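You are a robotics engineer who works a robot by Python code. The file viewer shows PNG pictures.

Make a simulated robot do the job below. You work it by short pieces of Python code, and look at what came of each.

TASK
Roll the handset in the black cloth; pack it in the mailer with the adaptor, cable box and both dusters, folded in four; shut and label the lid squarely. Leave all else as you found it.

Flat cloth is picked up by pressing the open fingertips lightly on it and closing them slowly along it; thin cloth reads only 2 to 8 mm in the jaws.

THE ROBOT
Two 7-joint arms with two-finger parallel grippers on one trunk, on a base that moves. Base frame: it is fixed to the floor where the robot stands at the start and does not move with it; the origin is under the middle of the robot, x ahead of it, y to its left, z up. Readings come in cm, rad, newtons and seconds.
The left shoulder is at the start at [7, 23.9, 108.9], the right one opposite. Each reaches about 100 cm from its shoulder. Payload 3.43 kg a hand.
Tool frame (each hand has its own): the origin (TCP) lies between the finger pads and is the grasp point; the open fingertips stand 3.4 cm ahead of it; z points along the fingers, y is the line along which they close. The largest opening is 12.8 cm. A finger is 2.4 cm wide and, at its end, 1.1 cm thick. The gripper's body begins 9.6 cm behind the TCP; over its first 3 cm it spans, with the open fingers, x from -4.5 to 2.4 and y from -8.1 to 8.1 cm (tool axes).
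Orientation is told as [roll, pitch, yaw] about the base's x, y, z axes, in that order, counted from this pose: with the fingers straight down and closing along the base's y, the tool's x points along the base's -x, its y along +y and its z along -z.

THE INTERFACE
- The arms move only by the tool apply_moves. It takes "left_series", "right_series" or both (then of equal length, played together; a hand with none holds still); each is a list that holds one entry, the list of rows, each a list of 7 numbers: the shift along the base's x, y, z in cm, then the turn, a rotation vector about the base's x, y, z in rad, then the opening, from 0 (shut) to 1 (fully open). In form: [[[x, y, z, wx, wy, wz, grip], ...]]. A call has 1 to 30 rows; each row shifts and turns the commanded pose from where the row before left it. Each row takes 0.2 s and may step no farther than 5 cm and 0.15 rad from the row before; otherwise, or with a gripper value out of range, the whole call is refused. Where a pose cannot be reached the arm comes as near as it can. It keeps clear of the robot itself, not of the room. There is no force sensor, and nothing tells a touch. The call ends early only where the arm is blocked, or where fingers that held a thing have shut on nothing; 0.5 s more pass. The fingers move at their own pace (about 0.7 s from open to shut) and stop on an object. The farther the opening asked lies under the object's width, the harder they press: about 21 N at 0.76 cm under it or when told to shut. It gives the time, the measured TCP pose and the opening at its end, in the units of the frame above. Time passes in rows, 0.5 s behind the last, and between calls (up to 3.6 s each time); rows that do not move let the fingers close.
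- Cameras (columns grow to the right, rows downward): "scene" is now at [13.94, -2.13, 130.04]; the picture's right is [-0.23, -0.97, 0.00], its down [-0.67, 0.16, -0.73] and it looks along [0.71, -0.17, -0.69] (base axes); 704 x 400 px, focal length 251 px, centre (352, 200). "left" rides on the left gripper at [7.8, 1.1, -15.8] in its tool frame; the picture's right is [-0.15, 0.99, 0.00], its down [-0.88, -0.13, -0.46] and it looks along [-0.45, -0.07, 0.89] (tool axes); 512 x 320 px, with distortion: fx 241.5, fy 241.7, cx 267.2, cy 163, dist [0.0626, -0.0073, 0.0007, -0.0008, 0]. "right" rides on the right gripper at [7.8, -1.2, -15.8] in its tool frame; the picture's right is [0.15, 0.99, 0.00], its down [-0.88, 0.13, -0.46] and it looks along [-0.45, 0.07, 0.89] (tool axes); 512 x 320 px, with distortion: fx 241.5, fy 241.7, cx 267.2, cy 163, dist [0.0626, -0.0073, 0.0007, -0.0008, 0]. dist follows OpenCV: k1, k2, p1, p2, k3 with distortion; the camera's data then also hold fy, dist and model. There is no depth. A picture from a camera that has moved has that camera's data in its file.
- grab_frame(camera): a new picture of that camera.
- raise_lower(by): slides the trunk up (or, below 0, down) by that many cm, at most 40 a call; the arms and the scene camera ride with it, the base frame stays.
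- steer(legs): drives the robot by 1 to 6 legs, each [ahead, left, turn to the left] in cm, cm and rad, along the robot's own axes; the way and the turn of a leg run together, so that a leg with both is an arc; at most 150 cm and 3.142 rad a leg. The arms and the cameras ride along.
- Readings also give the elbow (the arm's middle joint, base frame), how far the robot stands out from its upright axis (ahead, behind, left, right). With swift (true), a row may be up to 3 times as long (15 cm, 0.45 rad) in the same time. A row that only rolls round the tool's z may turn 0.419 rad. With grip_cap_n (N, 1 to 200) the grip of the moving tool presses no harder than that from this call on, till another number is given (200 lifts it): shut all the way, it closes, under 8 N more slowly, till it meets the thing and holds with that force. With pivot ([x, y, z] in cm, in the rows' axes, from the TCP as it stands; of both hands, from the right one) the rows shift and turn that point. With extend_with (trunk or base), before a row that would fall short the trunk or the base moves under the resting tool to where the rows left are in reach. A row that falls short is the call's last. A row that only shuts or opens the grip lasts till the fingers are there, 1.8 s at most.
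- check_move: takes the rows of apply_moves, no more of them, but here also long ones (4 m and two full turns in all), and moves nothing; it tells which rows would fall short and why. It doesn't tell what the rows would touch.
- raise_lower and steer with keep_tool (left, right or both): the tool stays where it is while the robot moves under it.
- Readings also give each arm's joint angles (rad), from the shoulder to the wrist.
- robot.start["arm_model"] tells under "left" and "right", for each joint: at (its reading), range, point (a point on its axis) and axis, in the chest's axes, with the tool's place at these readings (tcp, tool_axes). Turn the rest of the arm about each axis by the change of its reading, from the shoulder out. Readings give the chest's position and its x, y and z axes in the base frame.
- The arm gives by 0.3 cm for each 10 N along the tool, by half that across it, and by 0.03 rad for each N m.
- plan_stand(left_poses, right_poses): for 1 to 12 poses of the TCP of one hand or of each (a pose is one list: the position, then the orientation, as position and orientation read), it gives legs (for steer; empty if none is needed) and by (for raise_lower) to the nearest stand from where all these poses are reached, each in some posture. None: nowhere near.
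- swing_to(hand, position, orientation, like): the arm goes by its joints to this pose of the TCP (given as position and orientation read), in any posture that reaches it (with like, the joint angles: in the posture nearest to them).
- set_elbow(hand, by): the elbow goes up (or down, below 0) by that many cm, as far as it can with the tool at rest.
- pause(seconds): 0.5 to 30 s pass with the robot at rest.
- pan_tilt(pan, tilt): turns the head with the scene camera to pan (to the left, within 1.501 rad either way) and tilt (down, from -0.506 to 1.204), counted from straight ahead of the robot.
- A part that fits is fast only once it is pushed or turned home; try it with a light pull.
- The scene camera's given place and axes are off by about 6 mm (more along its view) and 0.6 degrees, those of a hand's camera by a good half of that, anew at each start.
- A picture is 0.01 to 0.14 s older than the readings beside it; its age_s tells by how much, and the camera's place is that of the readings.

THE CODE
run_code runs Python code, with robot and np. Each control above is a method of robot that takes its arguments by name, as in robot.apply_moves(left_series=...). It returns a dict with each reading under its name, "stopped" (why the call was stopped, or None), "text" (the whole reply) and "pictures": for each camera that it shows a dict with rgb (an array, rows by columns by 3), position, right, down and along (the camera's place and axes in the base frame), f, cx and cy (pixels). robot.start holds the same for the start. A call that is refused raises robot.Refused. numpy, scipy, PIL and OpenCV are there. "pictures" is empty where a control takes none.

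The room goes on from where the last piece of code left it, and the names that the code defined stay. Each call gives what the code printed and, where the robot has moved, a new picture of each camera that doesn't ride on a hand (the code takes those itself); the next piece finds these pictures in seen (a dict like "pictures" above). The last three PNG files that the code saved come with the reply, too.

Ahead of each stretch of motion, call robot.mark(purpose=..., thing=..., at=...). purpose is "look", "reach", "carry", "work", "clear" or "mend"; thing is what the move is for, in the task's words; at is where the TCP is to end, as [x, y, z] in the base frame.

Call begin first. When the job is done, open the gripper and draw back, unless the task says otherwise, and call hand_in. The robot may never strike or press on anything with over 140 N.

Request:
begin()

```text
The code runs in /workdir/runs/start0.
time_s: 0.0
left_position: [57.93, 16.53, 103.62]
left_orientation: [0.0, 0.0, 0.0]
left_opening: 12.8
left_joint angles: [1.925, 0.613, -1.573, 1.759, 1.892, -1.71, 1.169]
left_elbow: [41.6, 45.9, 121.7]
right_position: [41.32, -31.97, 98.6]
right_orientation: [0.0, 0.002, -0.002]
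right_opening: 12.8
right_joint angles: [1.984, 1.148, -1.613, 2.325, -1.218, 1.696, -1.946]
right_elbow: [25.8, -61.7, 117.0]
trunk travel left (down, up): [-56.9, 37.1]
robot x, y, heading: [0.26, 0.25, -0.002]
stands out: [63.0, 30.0, 53.0, 69.0]
chest position: [0.4, -0.08, 108.88]
chest axes: [[1.0, 0.0, -0.0037], [0.0, 1.0, 0.0007], [0.0037, -0.0007, 1.0]]
head pan, tilt: [-0.236, 0.752]
at 0 s; pictures: scene
```

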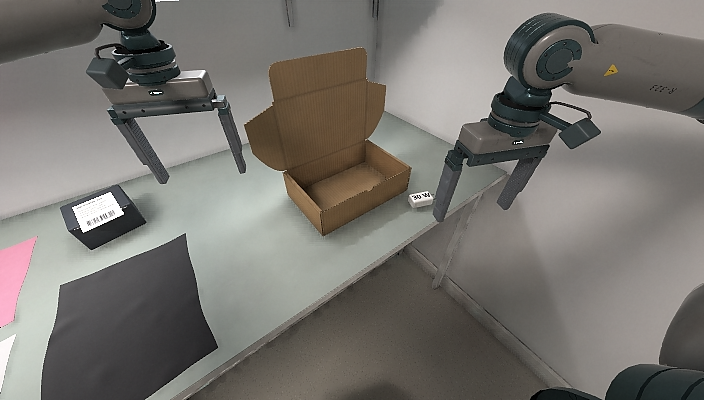

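```python
import json, os
from PIL import Image
print(robot.start.keys())
for k,v in robot.start.items():
    if k not in ('pictures','text'): print(k, v)
print(robot.start.get('text'))
def save(p,name,scale=2):
    im=Image.fromarray(p['rgb'].astype(np.uint8))
    im=im.resize((im.width*scale,im.height*scale),Image.LANCZOS); im.save(name)
P={}
for c in ['scene','left','right']:
    r=robot.grab_frame(camera=c)
    p=r['pictures'][c]; P[c]=p
    print(c,{k:v for k,v in p.items() if k!='rgb'})
    save(p,f'{c}.png')
print([m for m in dir(robot) if not m.startswith('_')])
```

```text
dict_keys(['stopped', 'text', 'time_s', 'left_position', 'left_orientation', 'left_opening', 'left_joint angles', 'left_elbow', 'right_position', 'right_orientation', 'right_opening', 'right_joint angles', 'right_elbow', 'trunk travel left (down, up)', 'robot x, y, heading', 'stands out', 'chest position', 'chest axes', 'head pan, tilt', 'pictures', 'arm_model'])
stopped None
time_s 0.0
left_position [57.93, 16.53, 103.62]
left_orientation [0.0, 0.0, 0.0]
left_opening 12.8
left_joint angles [1.925, 0.613, -1.573, 1.759, 1.892, -1.71, 1.169]
left_elbow [41.6, 45.9, 121.7]
right_position [41.32, -31.97, 98.6]
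right_orientation [0.0, 0.002, -0.002]
right_opening 12.8
right_joint angles [1.984, 1.148, -1.613, 2.325, -1.218, 1.696, -1.946]
right_elbow [25.8, -61.7, 117.0]
trunk travel left (down, up) [-56.9, 37.1]
robot x, y, heading [0.26, 0.25, -0.002]
stands out [63.0, 30.0, 53.0, 69.0]
chest position [0.4, -0.08, 108.88]
chest axes [[1.0, 0.0, -0.0037], [0.0, 1.0, 0.0007], [0.0037, -0.0007, 1.0]]
head pan, tilt [-0.236, 0.752]
arm_model {'left': {'at': [1.92423, 0.61331, -1.57289, 1.75894, 1.89176, -1.71025, 1.16885], 'range': [[-1.15192, 2.96706], [-0.40143, 2.56563], [-2.56563, 2.56563], [0.03491, 2.51327], [-2.86234, 2.86234], [-2.00713, 2.00713], [-3.00197, 3.00197]], 'point': [[6.6, 16.41, 0.05], [6.6, 24.02, 0.04], [16.45, 31.42, 3.71], [41.19, 46.02, 12.92], [48.14, 37.56, 15.5], [57.0, 16.71, 18.77], [57.04, 16.7, 13.27]], 'axis': [[0.0, -1.0, 0.0007], [-0.3496, 0.0007, 0.9369], [-0.7661, -0.5758, -0.2854], [0.3485, 0.001, -0.9373], [-0.3871, 0.9109, -0.1429], [-0.92, -0.3919, -0.0059], [-0.007, 0.0014, 1.0]], 'slides': [False, False, False, False, False, False, False], 'tcp': [57.17, 16.67, -4.83], 'tool_axes': [[-1.0, -0.0007, -0.007], [-0.0007, 1.0, -0.0014], [0.007, -0.0014, -1.0]]}, 'right': {'at': [1.98444, 1.14895, -1.61338, 2.32443, -1.21876, 1.69646, -1.94622], 'range': [[-1.15192, 2.96706], [-0.40143, 2.56563], [-2.56563, 2.56563], [0.03491, 2.51327], [-2.86234, 2.86234], [-2.00713, 2.00713], [-3.00197, 3.00197]], 'point': [[6.6, -16.25, 0.07], [6.6, -23.87, 0.08], [11.41, -35.59, 2.22], [25.41, -61.61, 8.29], [32.12, -52.93, 10.79], [40.46, -31.81, 13.69], [40.49, -31.81, 8.19]], 'axis': [[0.0, -1.0, 0.0007], [0.4054, -0.0007, -0.9142], [0.3743, -0.9122, 0.1666], [-0.3695, 0.0181, 0.9291], [0.364, 0.9227, 0.1268], [-0.9299, 0.3677, -0.0059], [0.006, -0.0008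, -1.0]], 'slides': [False, False, False, False, False, False, False], 'tcp': [40.6, -31.83, -9.9], 'tool_axes': [[-1.0, 0.001, -0.006], [0.001, 1.0, -0.0008], [0.006, -0.0008, -1.0]]}}
time_s: 0.0
left_position: [57.93, 16.53, 103.62]
left_orientation: [0.0, 0.0, 0.0]
left_opening: 12.8
left_joint angles: [1.925, 0.613, -1.573, 1.759, 1.892, -1.71, 1.169]
left_elbow: [41.6, 45.9, 121.7]
right_position: [41.32, -31.97, 98.6]
right_orientation: [0.0, 0.002, -0.002]
right_opening: 12.8
right_joint angles: [1.984, 1.148, -1.613, 2.325, -1.218, 1.696, -1.946]
right_elbow: [25.8, -61.7, 117.0]
trunk travel left (down, up): [-56.9, 37.1]
robot x, y, heading: [0.26, 0.25, -0.002]
stands out: [63.0, 30.0, 53.0, 69.0]
chest position: [0.4, -0.08, 108.88]
chest axes: [[1.0, 0.0, -0.0037], [0.0, 1.0, 0.0007], [0.0037, -0.0007, 1.0]]
head pan, tilt: [-0.236, 0.752]
scene {'position': array([ 13.94,  -2.13, 130.04]), 'right': array([-2.336e-01, -9.723e-01,  2.000e-04]), 'down': array([-0.6672,  0.1602, -0.7275]), 'along': array([ 0.7073, -0.1701, -0.6862]), 'f': 251.3, 'cx': 352.0, 'cy': 200.0, 'age_s': 0.112}
left {'position': array([ 50.16,  17.66, 119.53]), 'right': array([1.475e-01, 9.890e-01, 6.000e-04]), 'down': array([ 0.8801, -0.1316,  0.4563]), 'along': array([ 0.4514, -0.0668, -0.8898]), 'f': 241.5, 'cx': 267.2, 'cy': 163.0, 'fy': 241.7, 'dist': array([ 0.0626, -0.0073,  0.0007, -0.0008,  0.    ]), 'model': 'radial', 'age_s': 0.124}
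right {'position': array([ 33.62, -33.05, 114.38]), 'right': array([-0.1437,  0.9897,  0.0012]), 'down': array([0.881 , 0.1273, 0.4557]), 'along': array([ 0.4507,  0.0665, -0.8902]), 'f': 241.5, 'cx': 267.2, 'cy': 163.0, 'fy': 241.7, 'dist': array([ 0.0626, -0.0073,  0.0007, -0.0008,  0.    ]), 'model': 'radial', 'age_s': 0.114}
['Refused', 'start']
at 0 s; pictures: scene.png, left.png, right.png
```

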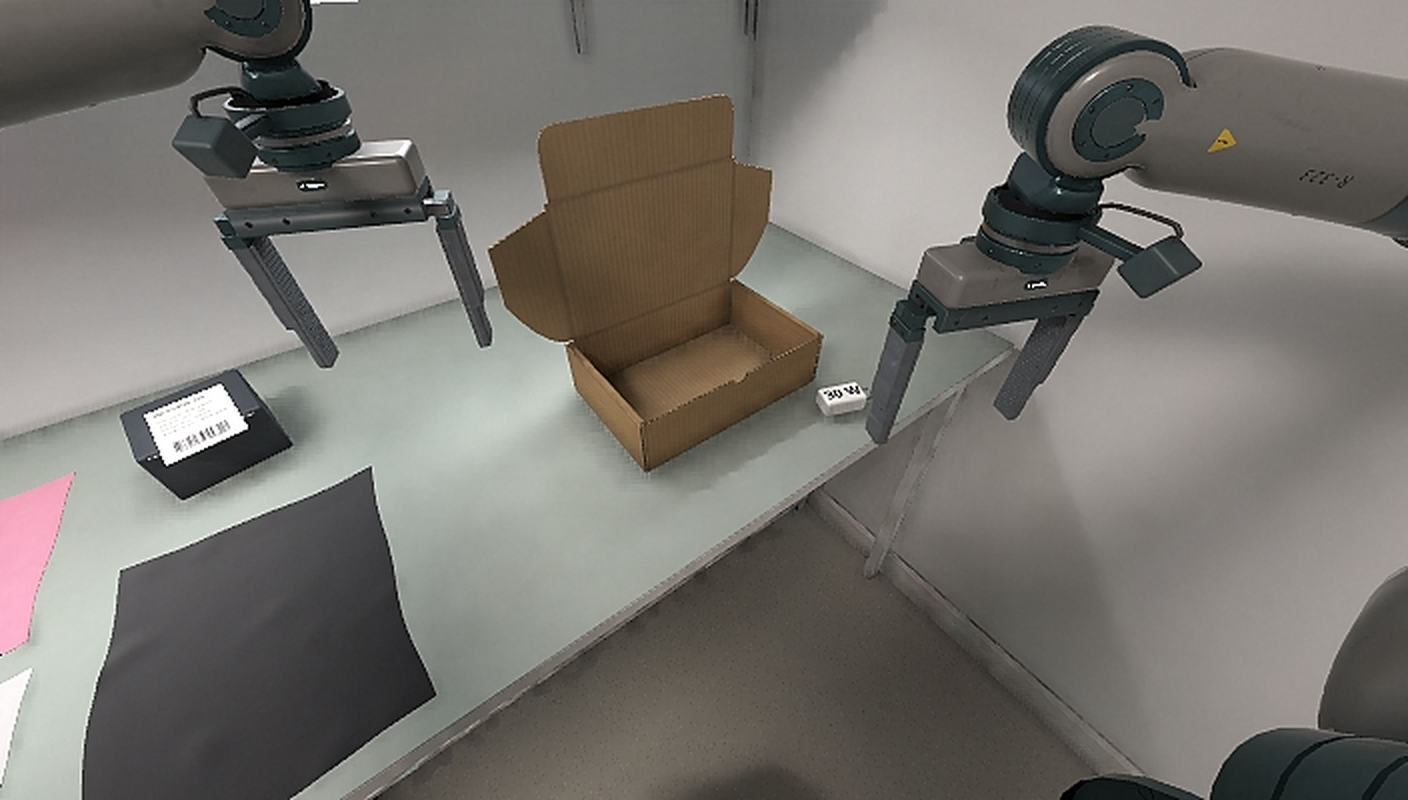

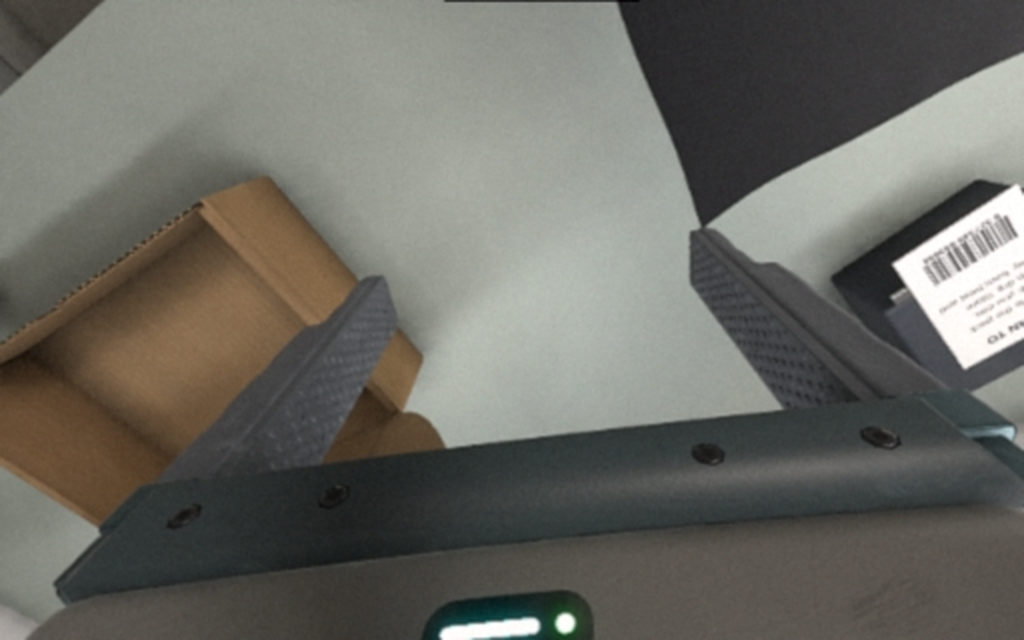

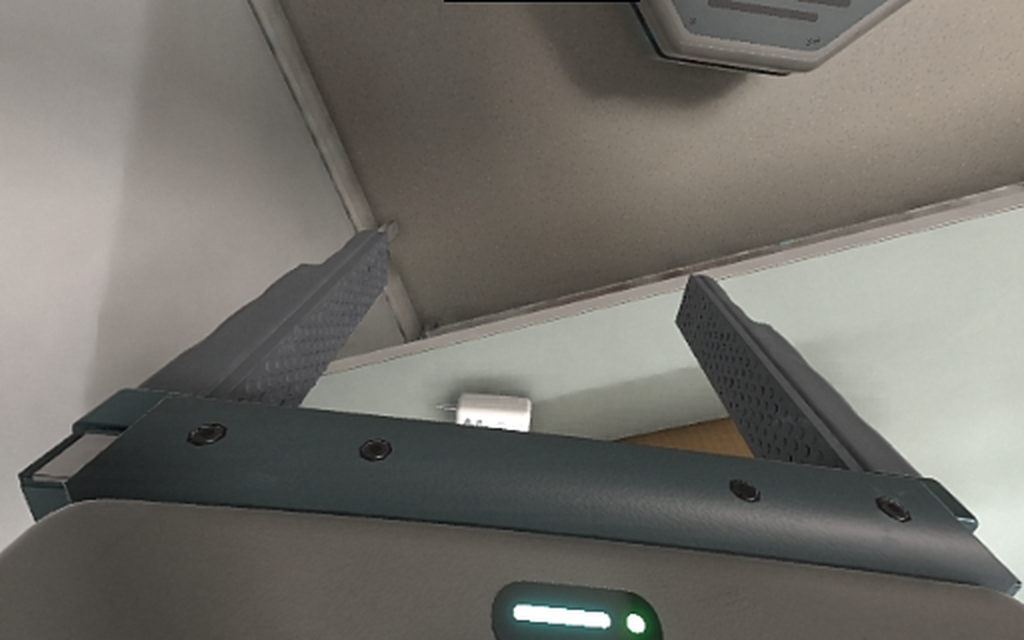

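```python
robot.mark(purpose="look", thing="dusters, handset and cable box", at=[57.9,16.5,103.6])
r=robot.pan_tilt(pan=0.7,tilt=0.8)
print(r['text'])
r=robot.grab_frame(camera='scene'); P['s1']=r['pictures']['scene']; save(P['s1'],'s1.png')
print({k:v for k,v in P['s1'].items() if k!='rgb'})
```

```text
time_s: 1.6
left_position: [57.94, 16.47, 103.64]
left_orientation: [0.0, 0.002, 0.0]
left_opening: 12.8
left_joint angles: [1.925, 0.611, -1.573, 1.758, 1.892, -1.71, 1.169]
left_elbow: [41.7, 45.9, 121.7]
right_position: [41.34, -31.99, 98.6]
right_orientation: [0.002, 0.002, -0.002]
right_opening: 12.8
right_joint angles: [1.984, 1.15, -1.613, 2.323, -1.218, 1.696, -1.948]
right_elbow: [25.8, -61.7, 117.0]
trunk travel left (down, up): [-56.9, 37.1]
robot x, y, heading: [0.26, 0.25, -0.002]
stands out: [63.0, 30.0, 53.0, 69.0]
chest position: [0.4, -0.08, 108.88]
chest axes: [[1.0, 0.0, -0.0037], [0.0, 1.0, 0.0007], [0.0037, -0.0007, 1.0]]
head pan, tilt: [0.698, 0.798]
{'position': array([ 11.96,   5.36, 129.66]), 'right': array([ 0.6432, -0.7657, -0.0029]), 'down': array([-0.5509, -0.4602, -0.6962]), 'along': array([ 0.5317,  0.4494, -0.7178]), 'f': 251.3, 'cx': 352.0, 'cy': 200.0, 'age_s': 0.126}
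at 2 s; pictures: scene, s1.png
```

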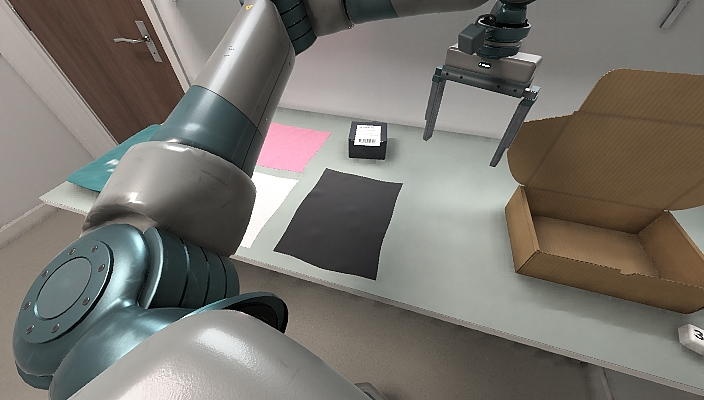

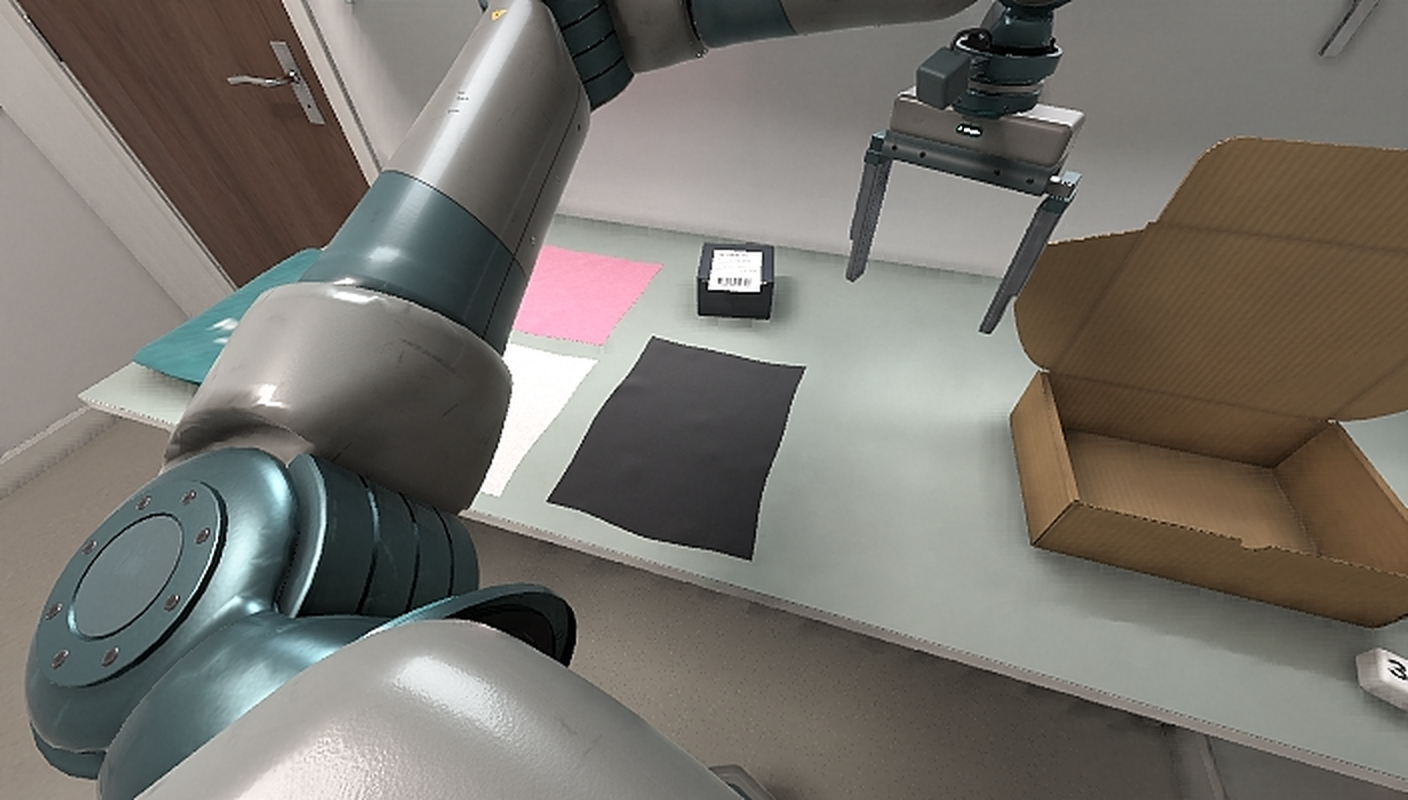

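```python
import cv2
from scipy.spatial.transform import Rotation as Rot
np.set_printoptions(precision=2,suppress=True,linewidth=150)
def ray(p,u,v):
    if 'dist' in p:
        K=np.array([[p['f'],0,p['cx']],[0,p['fy'],p['cy']],[0,0,1.]])
        x,y=cv2.undistortPoints(np.array([[[u,v]]],float),K,np.array(p['dist'],float))[0,0]
    else:
        x,y=(u-p['cx'])/p['f'],(v-p['cy'])/p['f']
    d=x*np.array(p['right'])+y*np.array(p['down'])+np.array(p['along'])
    return np.array(p['position'],float),d/np.linalg.norm(d)
def onz(p,u,v,z):
    o,d=ray(p,u,v); return o+d*(z-o[2])/d[2]
def tri(*obs):
    A=np.zeros((3,3));b=np.zeros(3);R=[]
    for p,u,v in obs:
        o,d=ray(p,u,v); M=np.eye(3)-np.outer(d,d); A+=M;b+=M@o;R.append((o,M))
    X=np.linalg.solve(A,b); return X,np.array([np.linalg.norm(M@(X-o)) for o,M in R])
def proj(p,X):
    X=np.atleast_2d(np.array(X,float))-np.array(p['position'])
    c=np.stack([X@np.array(p['right']),X@np.array(p['down']),X@np.array(p['along'])],1)
    x=c[:,0]/c[:,2];y=c[:,1]/c[:,2]
    if 'dist' in p:
        k1,k2,p1,p2,k3=p['dist'];r2=x*x+y*y;k=1+k1*r2+k2*r2*r2
        x,y=x*k+2*p1*x*y+p2*(r2+2*x*x),y*k+p1*(r2+2*y*y)+2*p2*x*y
        return np.stack([p['f']*x+p['cx'],p['fy']*y+p['cy']],1)
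    return np.stack([p['f']*x+p['cx'],p['f']*y+p['cy']],1)
def crop(p,box,name,scale=5,gamma=1.0):
    a=p['rgb'].astype(float)/255
    im=Image.fromarray((255*a**gamma).astype(np.uint8)).crop(box)
    im=im.resize((im.width*scale,im.height*scale),Image.BICUBIC); im.save(name)
s0,L0,R0,s1=P['scene'],P['left'],P['right'],P['s1']
print('cloth corner',tri((s0,185.5,233),(L0,351.5,114),(s1,402.5,183.5)))
print('box FL top',tri((s0,321,211),(L0,101,101),(s1,539,251)))
print('box FL bottom',tri((s0,323.5,235),(s1,516,272)))
print('label c',tri((s0,83,232.5),(L0,510,92.5)))
crop(s0,(230,30,520,260),'a.png',4,0.8)
crop(s1,(30,90,420,290),'b.png',3,0.8)
```

```text
cloth corner (array([63.28, 29.52, 80.17]), array([0.09, 0.25, 0.18]))
box FL top (array([54.59, -4.49, 88.48]), array([0.23, 0.62, 0.4 ]))
box FL bottom (array([54.79, -4.5 , 79.95]), array([0.07, 0.07]))
label c (array([61.  , 46.08, 87.9 ]), array([0.05, 0.05]))
at 2 s; pictures: a.png, b.png
```

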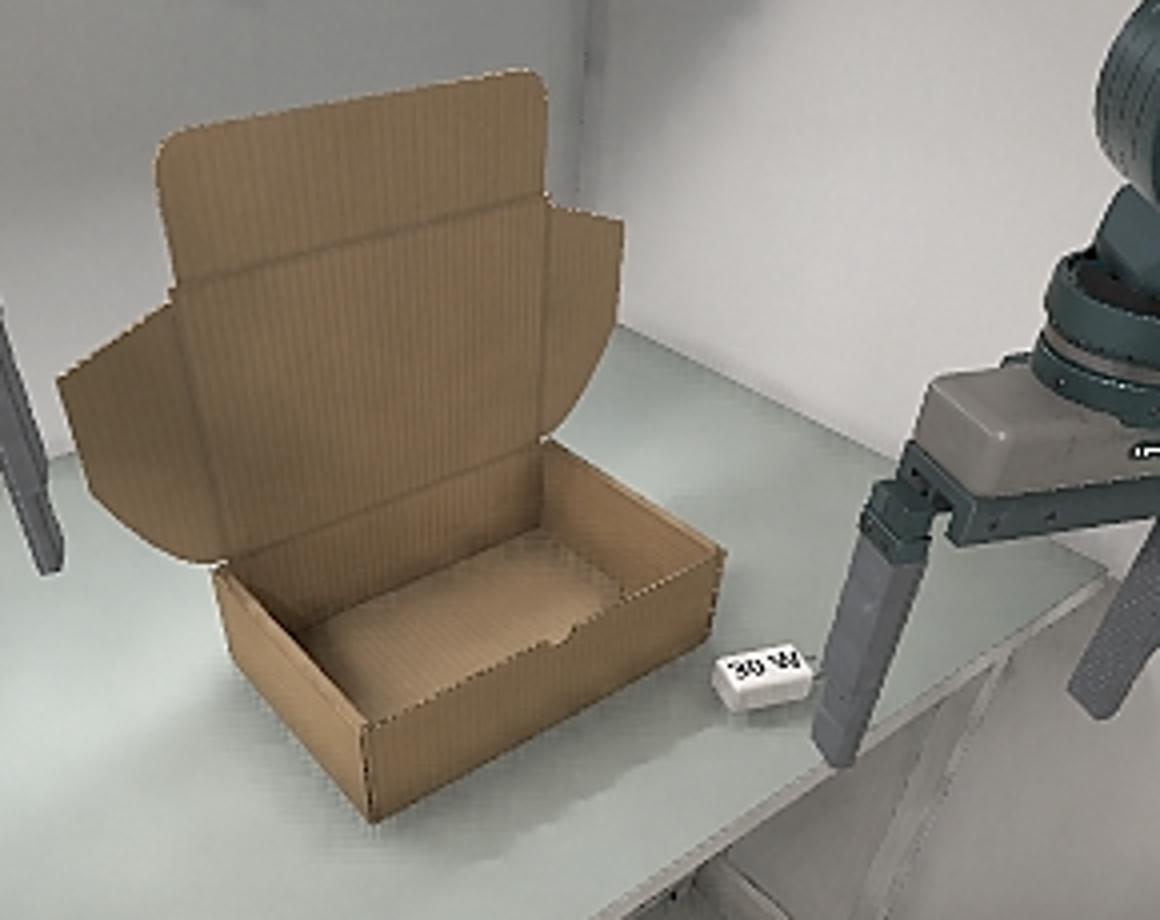

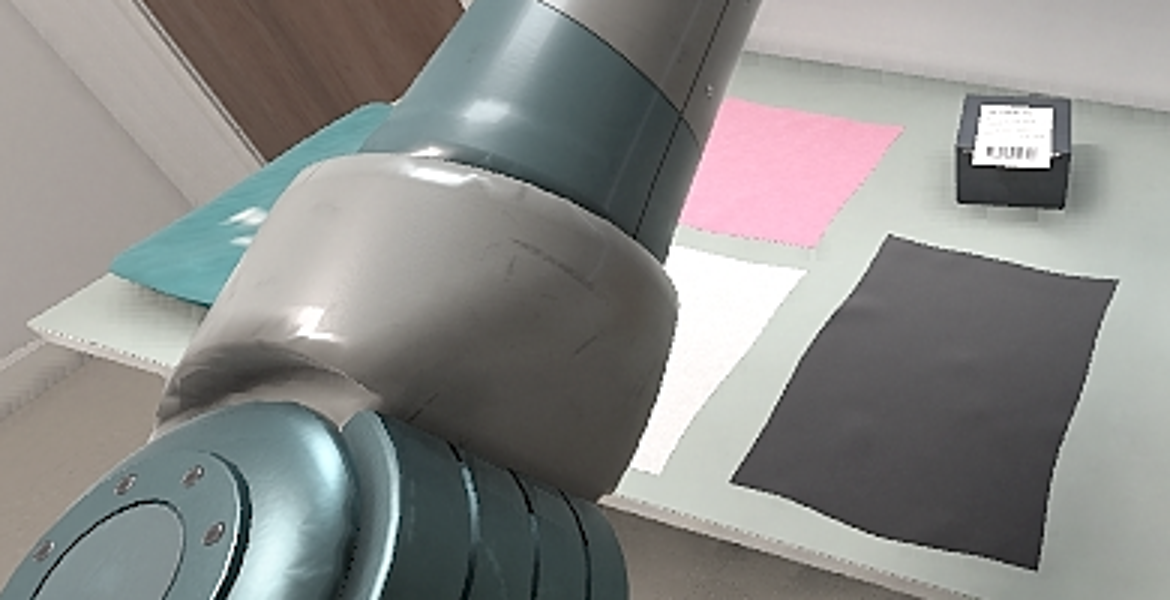

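```python
def topdown(p,x0,x1,y0,y1,z=80,s=6,yaw=0,org=(0,0),grid=10,gamma=1.0):
    # frame rotated by yaw about org; image up = +x', left = +y'
    H=int((x1-x0)*s);W=int((y1-y0)*s)
    xs=x1-(np.arange(H)+.5)/s; ys=y1-(np.arange(W)+.5)/s
    X,Y=np.meshgrid(xs,ys,indexing='ij')
    c,sn=np.cos(yaw),np.sin(yaw)
    pts=np.stack([org[0]+c*X-sn*Y,org[1]+sn*X+c*Y,np.full_like(X,z)],-1).reshape(-1,3)
    uv=proj(p,pts).astype(np.float32)
    dep=(pts-np.array(p['position']))@np.array(p['along'])
    dd=np.linalg.norm(pts-np.array(p['position']),axis=1)
    uv[dep<0.35*dd]=-10
    src=(255*(p['rgb']/255.)**gamma).astype(np.uint8)
    im=cv2.remap(src,uv[:,0].reshape(H,W),uv[:,1].reshape(H,W),cv2.INTER_CUBIC)
    if grid:
        ov=im.copy()
        for x in np.arange(np.ceil(x0/grid)*grid,x1,grid):
            r=int((x1-x)*s); cv2.line(ov,(0,r),(W,r),(255,255,0),1)
        for y in np.arange(np.ceil(y0/grid)*grid,y1,grid):
            q=int((y1-y)*s); cv2.line(ov,(q,0),(q,H),(255,255,0),1)
        im=cv2.addWeighted(ov,0.3,im,0.7,0)
        for x in np.arange(np.ceil(x0/grid)*grid,x1,grid):
            r=int((x1-x)*s); cv2.putText(im,f'{x:g}',(2,r-2),0,0.4,(255,0,0),1)
        for y in np.arange(np.ceil(y0/grid)*grid,y1,grid):
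            q=int((y1-y)*s); cv2.putText(im,f'{y:g}',(q+2,12),0,0.4,(255,0,0),1)
    return im
def sv(a,n): Image.fromarray(a).save(n)
sv(topdown(s0,-20,130,-80,130,s=5),'a.png'); sv(topdown(s1,-20,130,-80,160,s=5),'b.png')
e=[onz(s0,171,399,80),onz(s0,507,174,80),onz(s1,40,199,80),onz(s1,703,387,80)]
print(np.array(e)); d=e[2]-e[1]; print(np.arctan2(d[1],d[0])-np.pi/2)
```

```text
[[ 27.7   23.91  80.  ]
 [ 65.74 -66.55  80.  ]
 [ -6.51 103.22  80.  ]
 [ 52.82 -33.19  80.  ]]
0.40236471575925936
at 2 s; pictures: a.png, b.png
```

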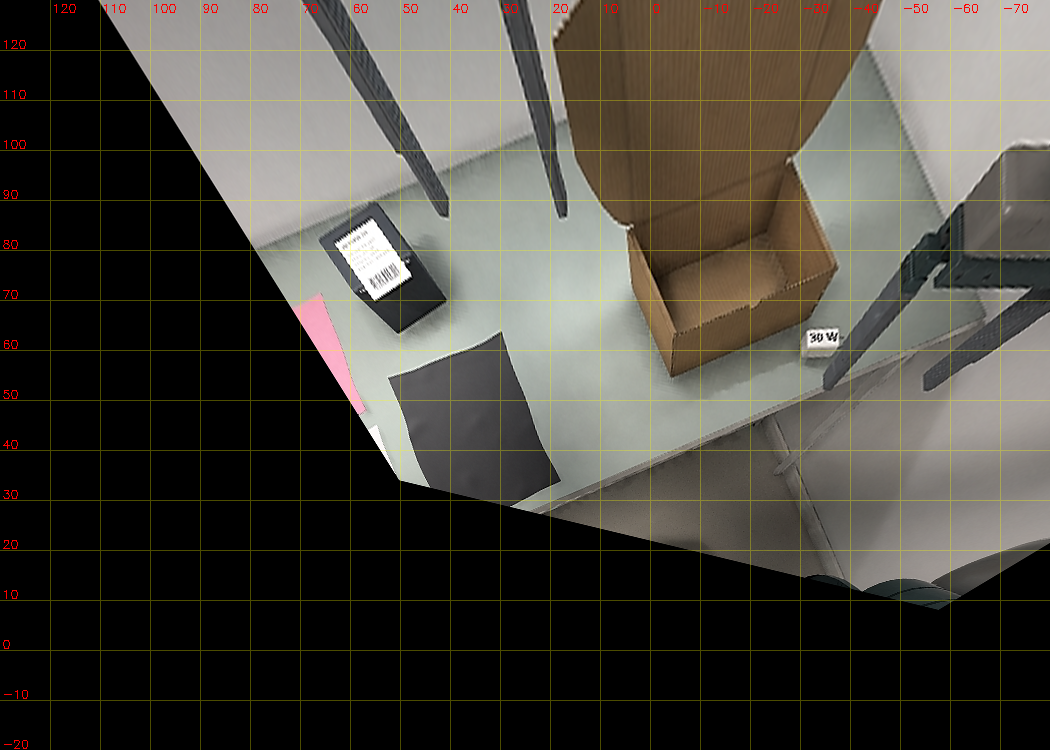

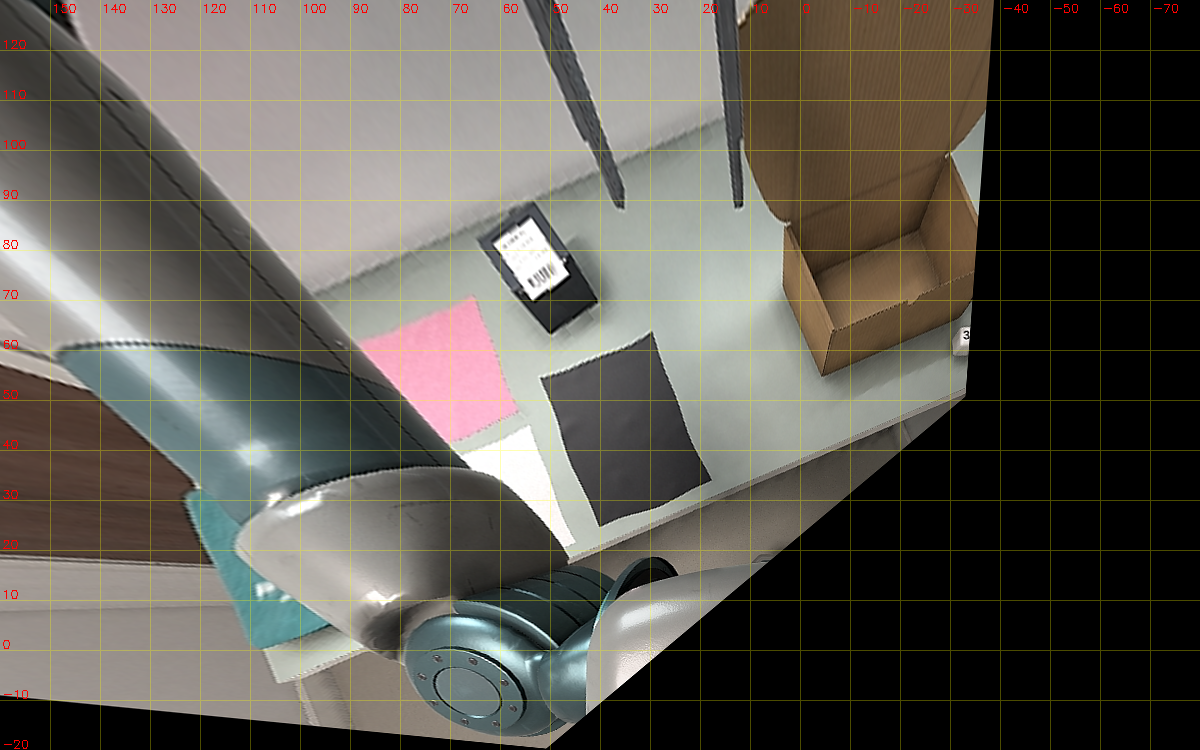

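```python
TH=0.400
U=np.array([np.cos(TH),np.sin(TH),0]);V=np.array([-np.sin(TH),np.cos(TH),0]);Z=np.array([0,0,1.])
def T2B(p): p=np.array(p,float); return p[0]*U+p[1]*V+p[2]*Z
def B2T(p): p=np.array(p,float); return np.stack([p@U,p@V,p@Z],-1)
robot.mark(purpose="look", thing="handset and cable box", at=[57.9,16.5,103.6])
r=robot.pan_tilt(pan=0.25,tilt=0.3)
r=robot.grab_frame(camera='scene'); P['s2']=r['pictures']['scene']; save(P['s2'],'s2.png')
```

```text
at 3 s; pictures: scene, s2.png
```

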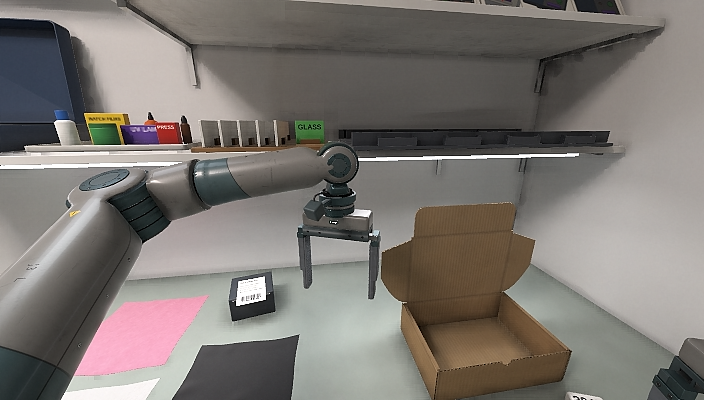

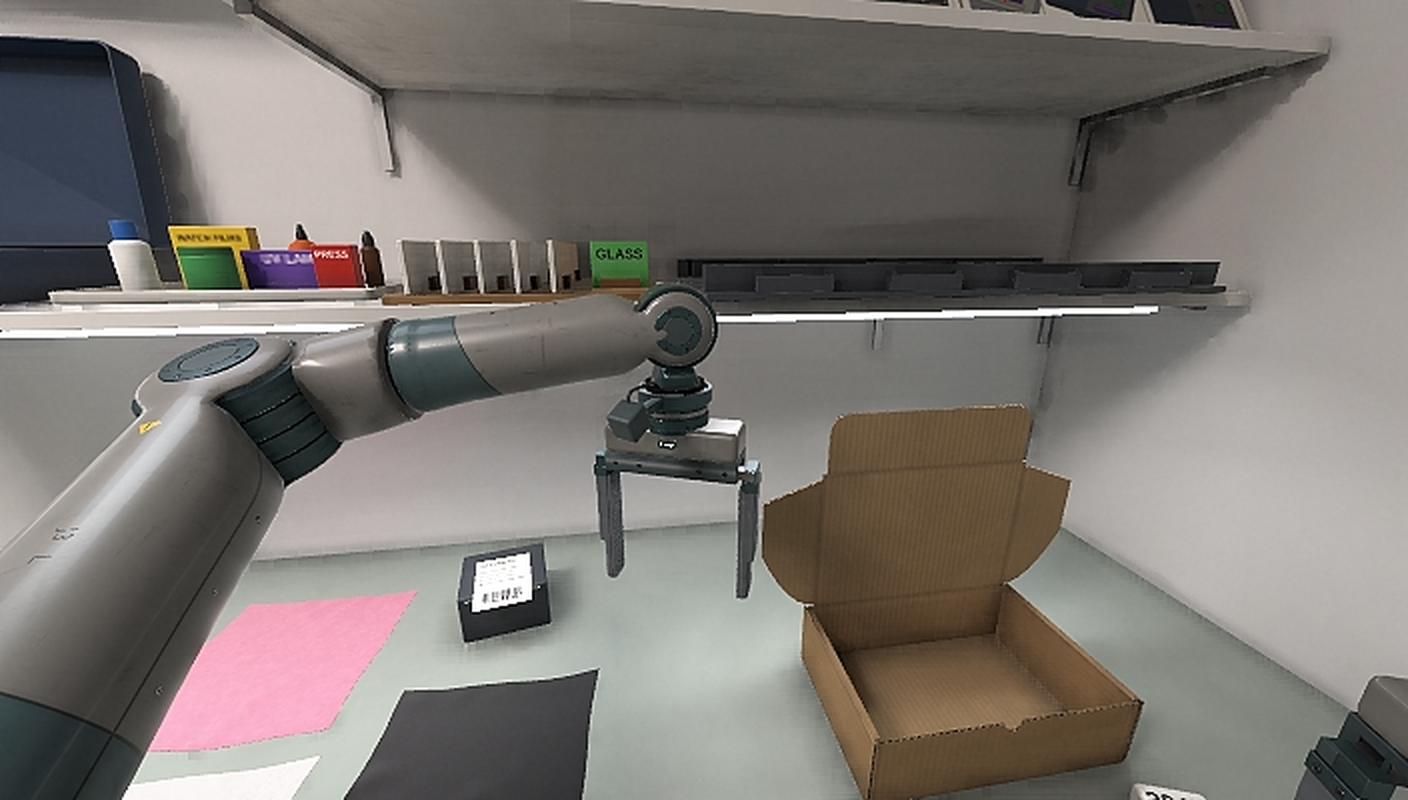

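```python
s2=P['s2']
def onplane(p,u,v,n,c):
    o,d=ray(p,u,v); return o+d*(c-o@n)/(d@n)
print('table RF corner',B2T(onz(s0,507,174,80)),'RB',B2T(onz(s0,386,111,80)),'LF',B2T(onz(s1,40,199,80)))
for vv in (-80,-86): print('shelf R front',B2T(onplane(s2,624,147,V,vv)),B2T(onplane(s2,624,154,V,vv)),'upper',B2T(onplane(s2,664,27,V,vv)))
print('bracket at wall',B2T(onplane(s2,522,159,U,105)),B2T(onplane(s2,438,160,U,105)))
print('led end',B2T(tri((s0,179,0),(s2,352,159))[0]))
for n,uv in dict(bk1=(326.5,168.5),bk2=(402.5,183.5),bk3=(376,279.5),bk4=(274,250),pk1=(331,132.5),pk2=(302,173),w1=(298.5,179.5),w2=(250,247.5),dispL=(348.5,158),dispR=(385,160),boxFL=(516,272),boxFR=(689,313),teal=(66,180)).items():
    print(n,B2T(onz(s1,*uv,80)))
```

```text
table RF corner [ 34.63 -86.9   80.  ] RB [ 93.8  -87.41  80.  ] LF [34.19 97.6  80.  ]
shelf R front [ 67.62 -80.   128.18] [ 67.16 -80.   126.51] upper [ 67.23 -80.   153.79]
shelf R front [ 71.77 -86.   127.7 ] [ 71.27 -86.   125.9 ] upper [ 71.35 -86.   155.32]
bracket at wall [105.   -86.43 119.83] [105.   -50.43 120.26]
led end [ 86.17 -16.14 124.28]
bk1 [69.91 26.29 80.  ]
bk2 [69.87  2.39 80.  ]
bk3 [38.27  2.89 80.  ]
bk4 [38.46 27.09 80.  ]
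pk1 [90.28 32.38 80.  ]
pk2 [65.66 32.71 80.  ]
w1 [62.59 32.42 80.  ]
w2 [37.43 32.79 80.  ]
dispL [77.13 21.35 80.  ]
dispR [79.55  9.66 80.  ]
boxFL [ 48.76 -25.48  80.  ]
boxFR [ 49.13 -55.82  80.  ]
teal [42.07 99.08 80.  ]
at 3 s; pictures: none, as the robot has not moved
```

```python
ST={}
def upd(r):
    for k,v in r.items():
        if k not in('pictures','text'): ST[k]=v
    return r
upd(r)
def leg_to(u,v,head=TH):
    x,y,h=ST['robot x, y, heading']
    tg=T2B([u,v,0])[:2]-np.array([x,y])
    d=np.array([[np.cos(h),np.sin(h)],[-np.sin(h),np.cos(h)]])@tg
    th=head-h
    if abs(th)>1e-4:
        M=np.array([[np.sin(th),-(1-np.cos(th))],[1-np.cos(th),np.sin(th)]])/th
        d=np.linalg.solve(M,d)
    return [float(d[0]),float(d[1]),float(th)]
print(ST.keys())
if 'robot x, y, heading' not in ST: upd(robot.start)
lg=leg_to(1,15); print(lg)
robot.mark(purpose="reach", thing="black cloth", at=T2B([58.7,31.3,103.6]).tolist())
r=upd(robot.steer(legs=[lg])); print(r['text'])
r=upd(robot.pan_tilt(pan=0.3,tilt=0.7))
def grab(c,name=None,scale=2):
    r=robot.grab_frame(camera=c); p=r['pictures'][c]
    if name: P[name]=p; save(p,name+'.png',scale)
    return p
s3=grab('scene','s3'); L1=grab('left','L1'); R1=grab('right','R1')
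```

```text
dict_keys(['stopped', 'taken'])
[-2.334853183476966, 14.803471581723661, 0.402]
time_s: 5.0
left_position: [41.17, 52.42, 103.61]
left_orientation: [0.0, 0.002, 0.412]
left_opening: 12.8
left_joint angles: [1.923, 0.613, -1.573, 1.758, 1.892, -1.71, 1.169]
left_elbow: [14.5, 72.8, 121.7]
right_position: [45.35, 1.34, 98.63]
right_orientation: [0.0, 0.002, 0.41]
right_opening: 12.8
right_joint angles: [1.984, 1.148, -1.613, 2.323, -1.218, 1.696, -1.948]
right_elbow: [43.0, -32.2, 117.0]
trunk travel left (down, up): [-56.9, 37.1]
robot x, y, heading: [-5.25, 13.92, 0.414]
stands out: [63.0, 30.0, 53.0, 69.0]
chest position: [-4.94, 14.23, 108.88]
chest axes: [[0.9166, 0.3997, -0.0036], [-0.3997, 0.9166, 0.0], [0.0033, 0.0014, 1.0]]
head pan, tilt: [0.251, 0.298]
at 6 s; pictures: scene, s3.png, L1.png, R1.png
```

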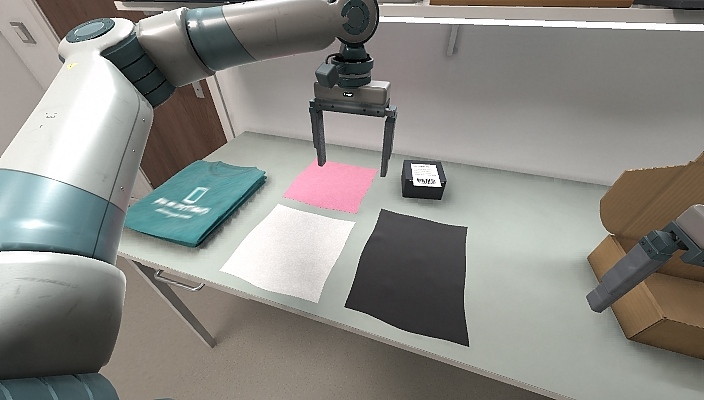

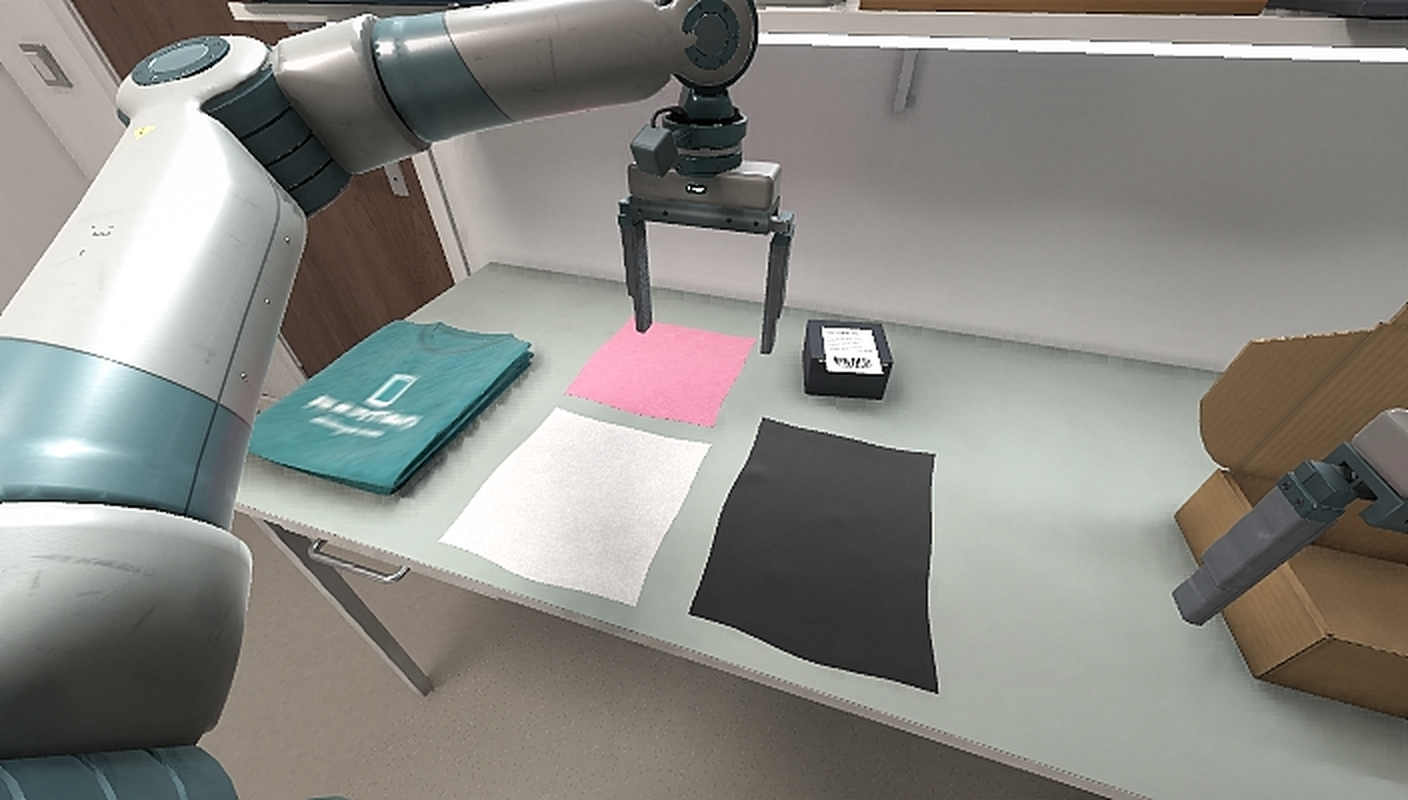

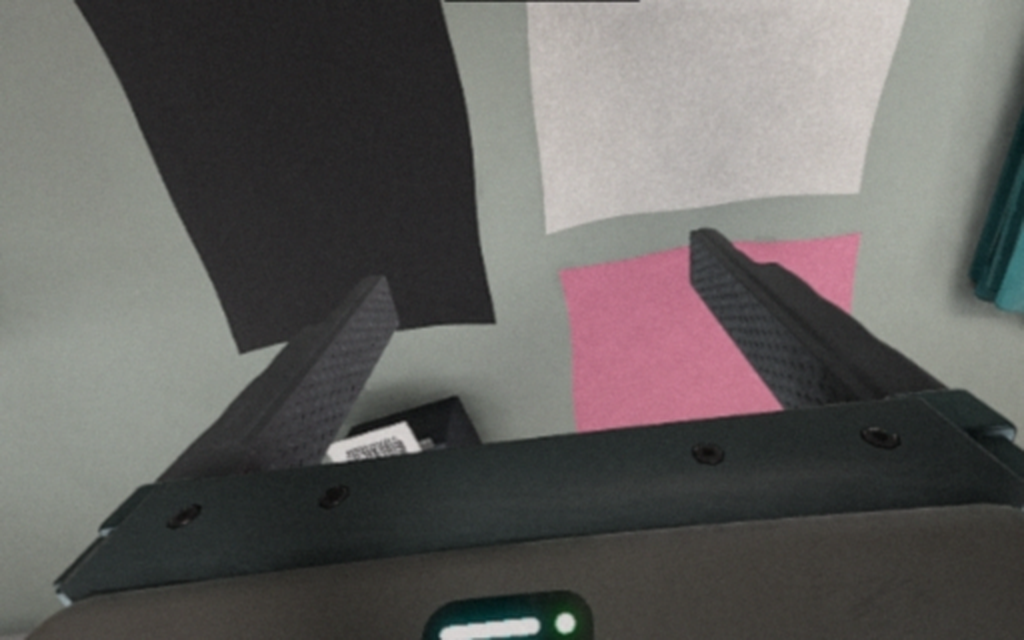

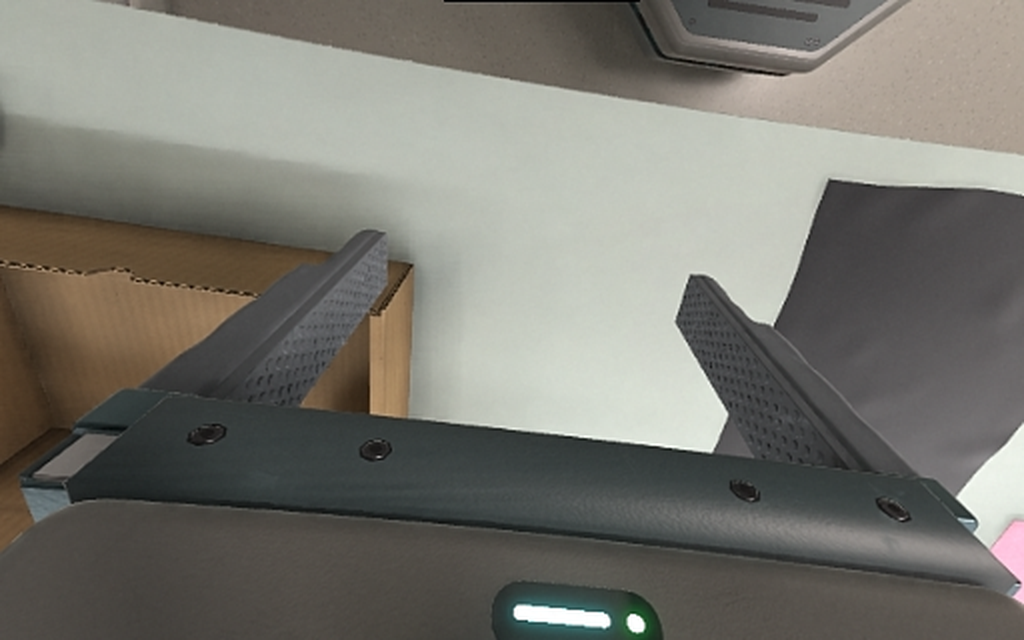

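```python
robot.mark(purpose="look", thing="handset and cable box", at=ST['right_position'])
r=upd(robot.pan_tilt(pan=-0.75,tilt=0.5))
s4=grab('scene','s4')
crop(s3,(90,230,290,370),'a.png',5,0.8)
```

```text
at 8 s; pictures: scene, s4.png, a.png
```

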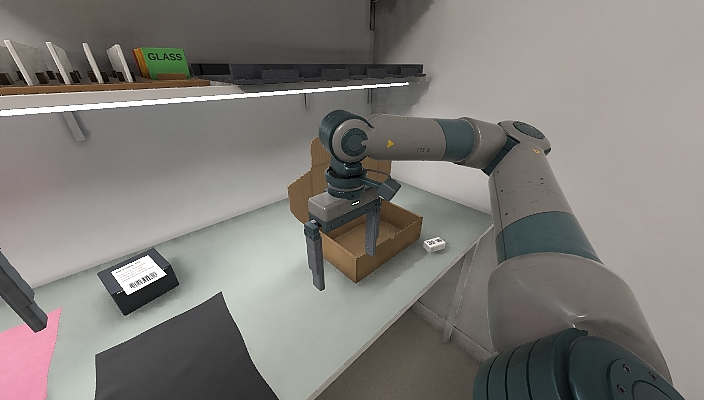

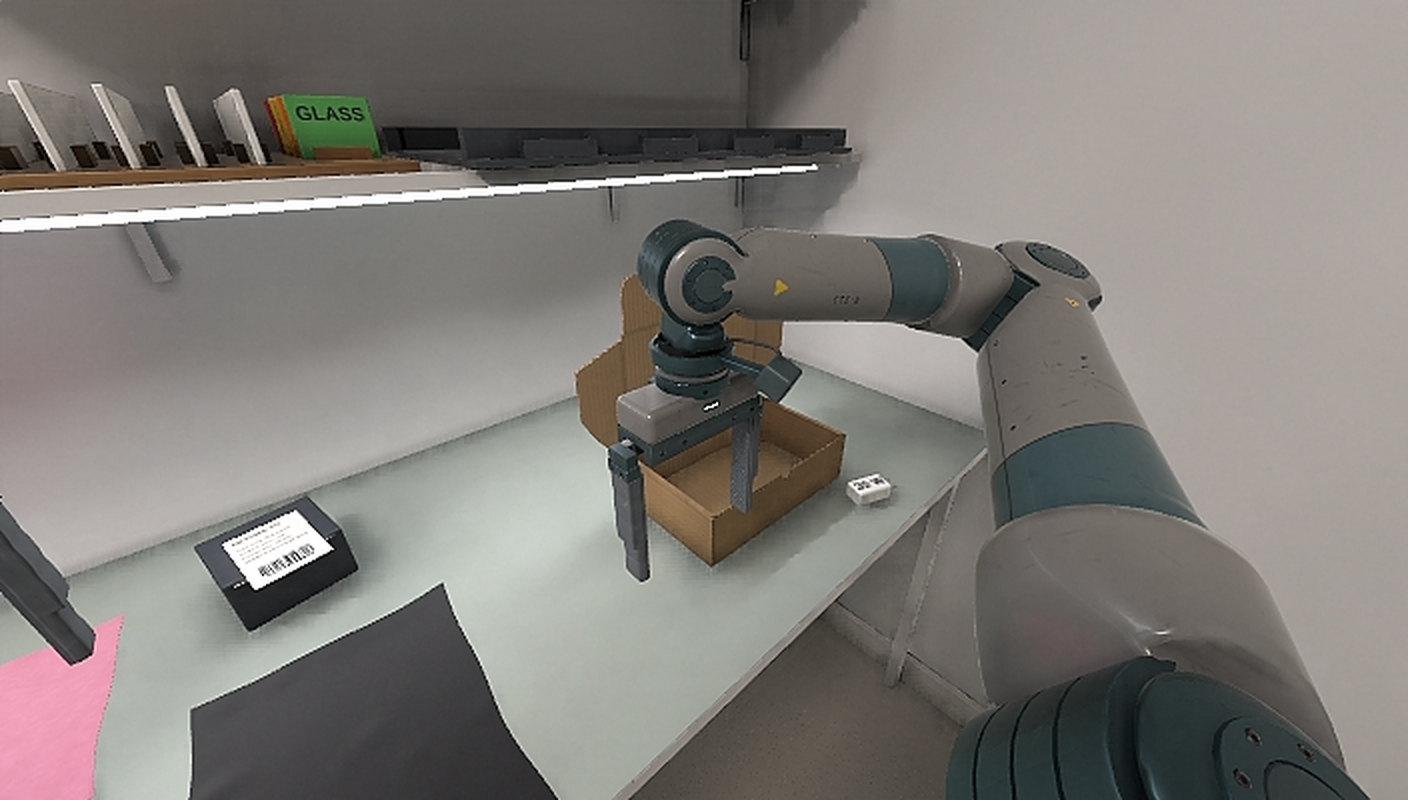

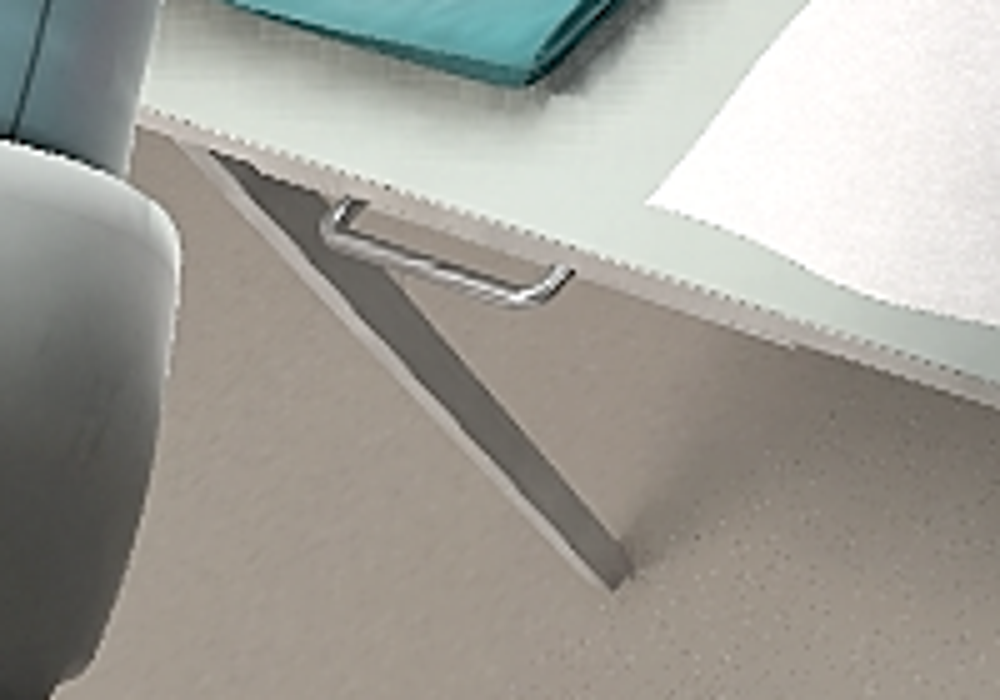

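```python
for uu in (30,32,34):
    print(uu,B2T(onplane(s3,90+325/5,230+230/5,U,uu)),B2T(onplane(s3,90+520/5,230+300/5,U,uu)))
for uu in (34.5,36): print('drawer edge',B2T(onplane(s3,249,299.3,U,uu)), 'post',B2T(onplane(s3,90+570/5,230+268/5,U,uu)),B2T(onplane(s3,90+352/5,230+202/5,U,uu)))
print('shelf',[ (B2T(x[0]),x[1]) for x in [tri((s2,295.5,120.5),(s4,142,48)),tri((s2,324,120.5),(s4,184,49)),tri((s2,578,155),(s4,408,84))]])
print('bk corner',[ (B2T(x[0]),x[1]) for x in [tri((s3,467,227),(L1,120,176.5),(s4,221.5,291.5)),tri((s3,469,346),(R1,415,90)),tri((s3,381.5,209),(L1,247.5,161)),tri((s3,355.5,222),(L1,273.5,117)),tri((s3,278.5,204),(L1,429.5,96))]])
sv(topdown(s3,20,110,-40,110,s=8,yaw=TH),'a.png')
crop(s2,(0,0,704,170),'b.png',2,0.7)
```

```text
30 [30.   65.2  85.32] [30.   55.37 85.11]
32 [32.   71.37 79.45] [32.   60.25 79.22]
34 [34.   77.53 73.59] [34.   65.14 73.33]
drawer edge [34.5  48.28 77.53] post [34.5  60.45 77.8 ] [34.5  74.16 76.9 ]
drawer edge [36.   50.58 73.53] post [36.   63.67 73.83] [36.   78.42 72.86]
shelf [(array([ 80.72,   0.39, 134.57]), array([0.03, 0.03])), (array([ 80.47,  -6.55, 134.57]), array([0.02, 0.02])), (array([ 74.93, -76.14, 125.25]), array([0.13, 0.13]))]
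bk corner [(array([70.04,  2.49, 79.62]), array([0.28, 0.29, 0.08])), (array([37.9 ,  2.88, 80.48]), array([0.04, 0.04])), (array([70.05, 26.63, 79.67]), array([0.27, 0.27])), (array([62.38, 32.41, 79.84]), array([0.27, 0.27])), (array([62.32, 56.85, 80.32]), array([0.26, 0.26]))]
at 8 s; pictures: a.png, b.png
```

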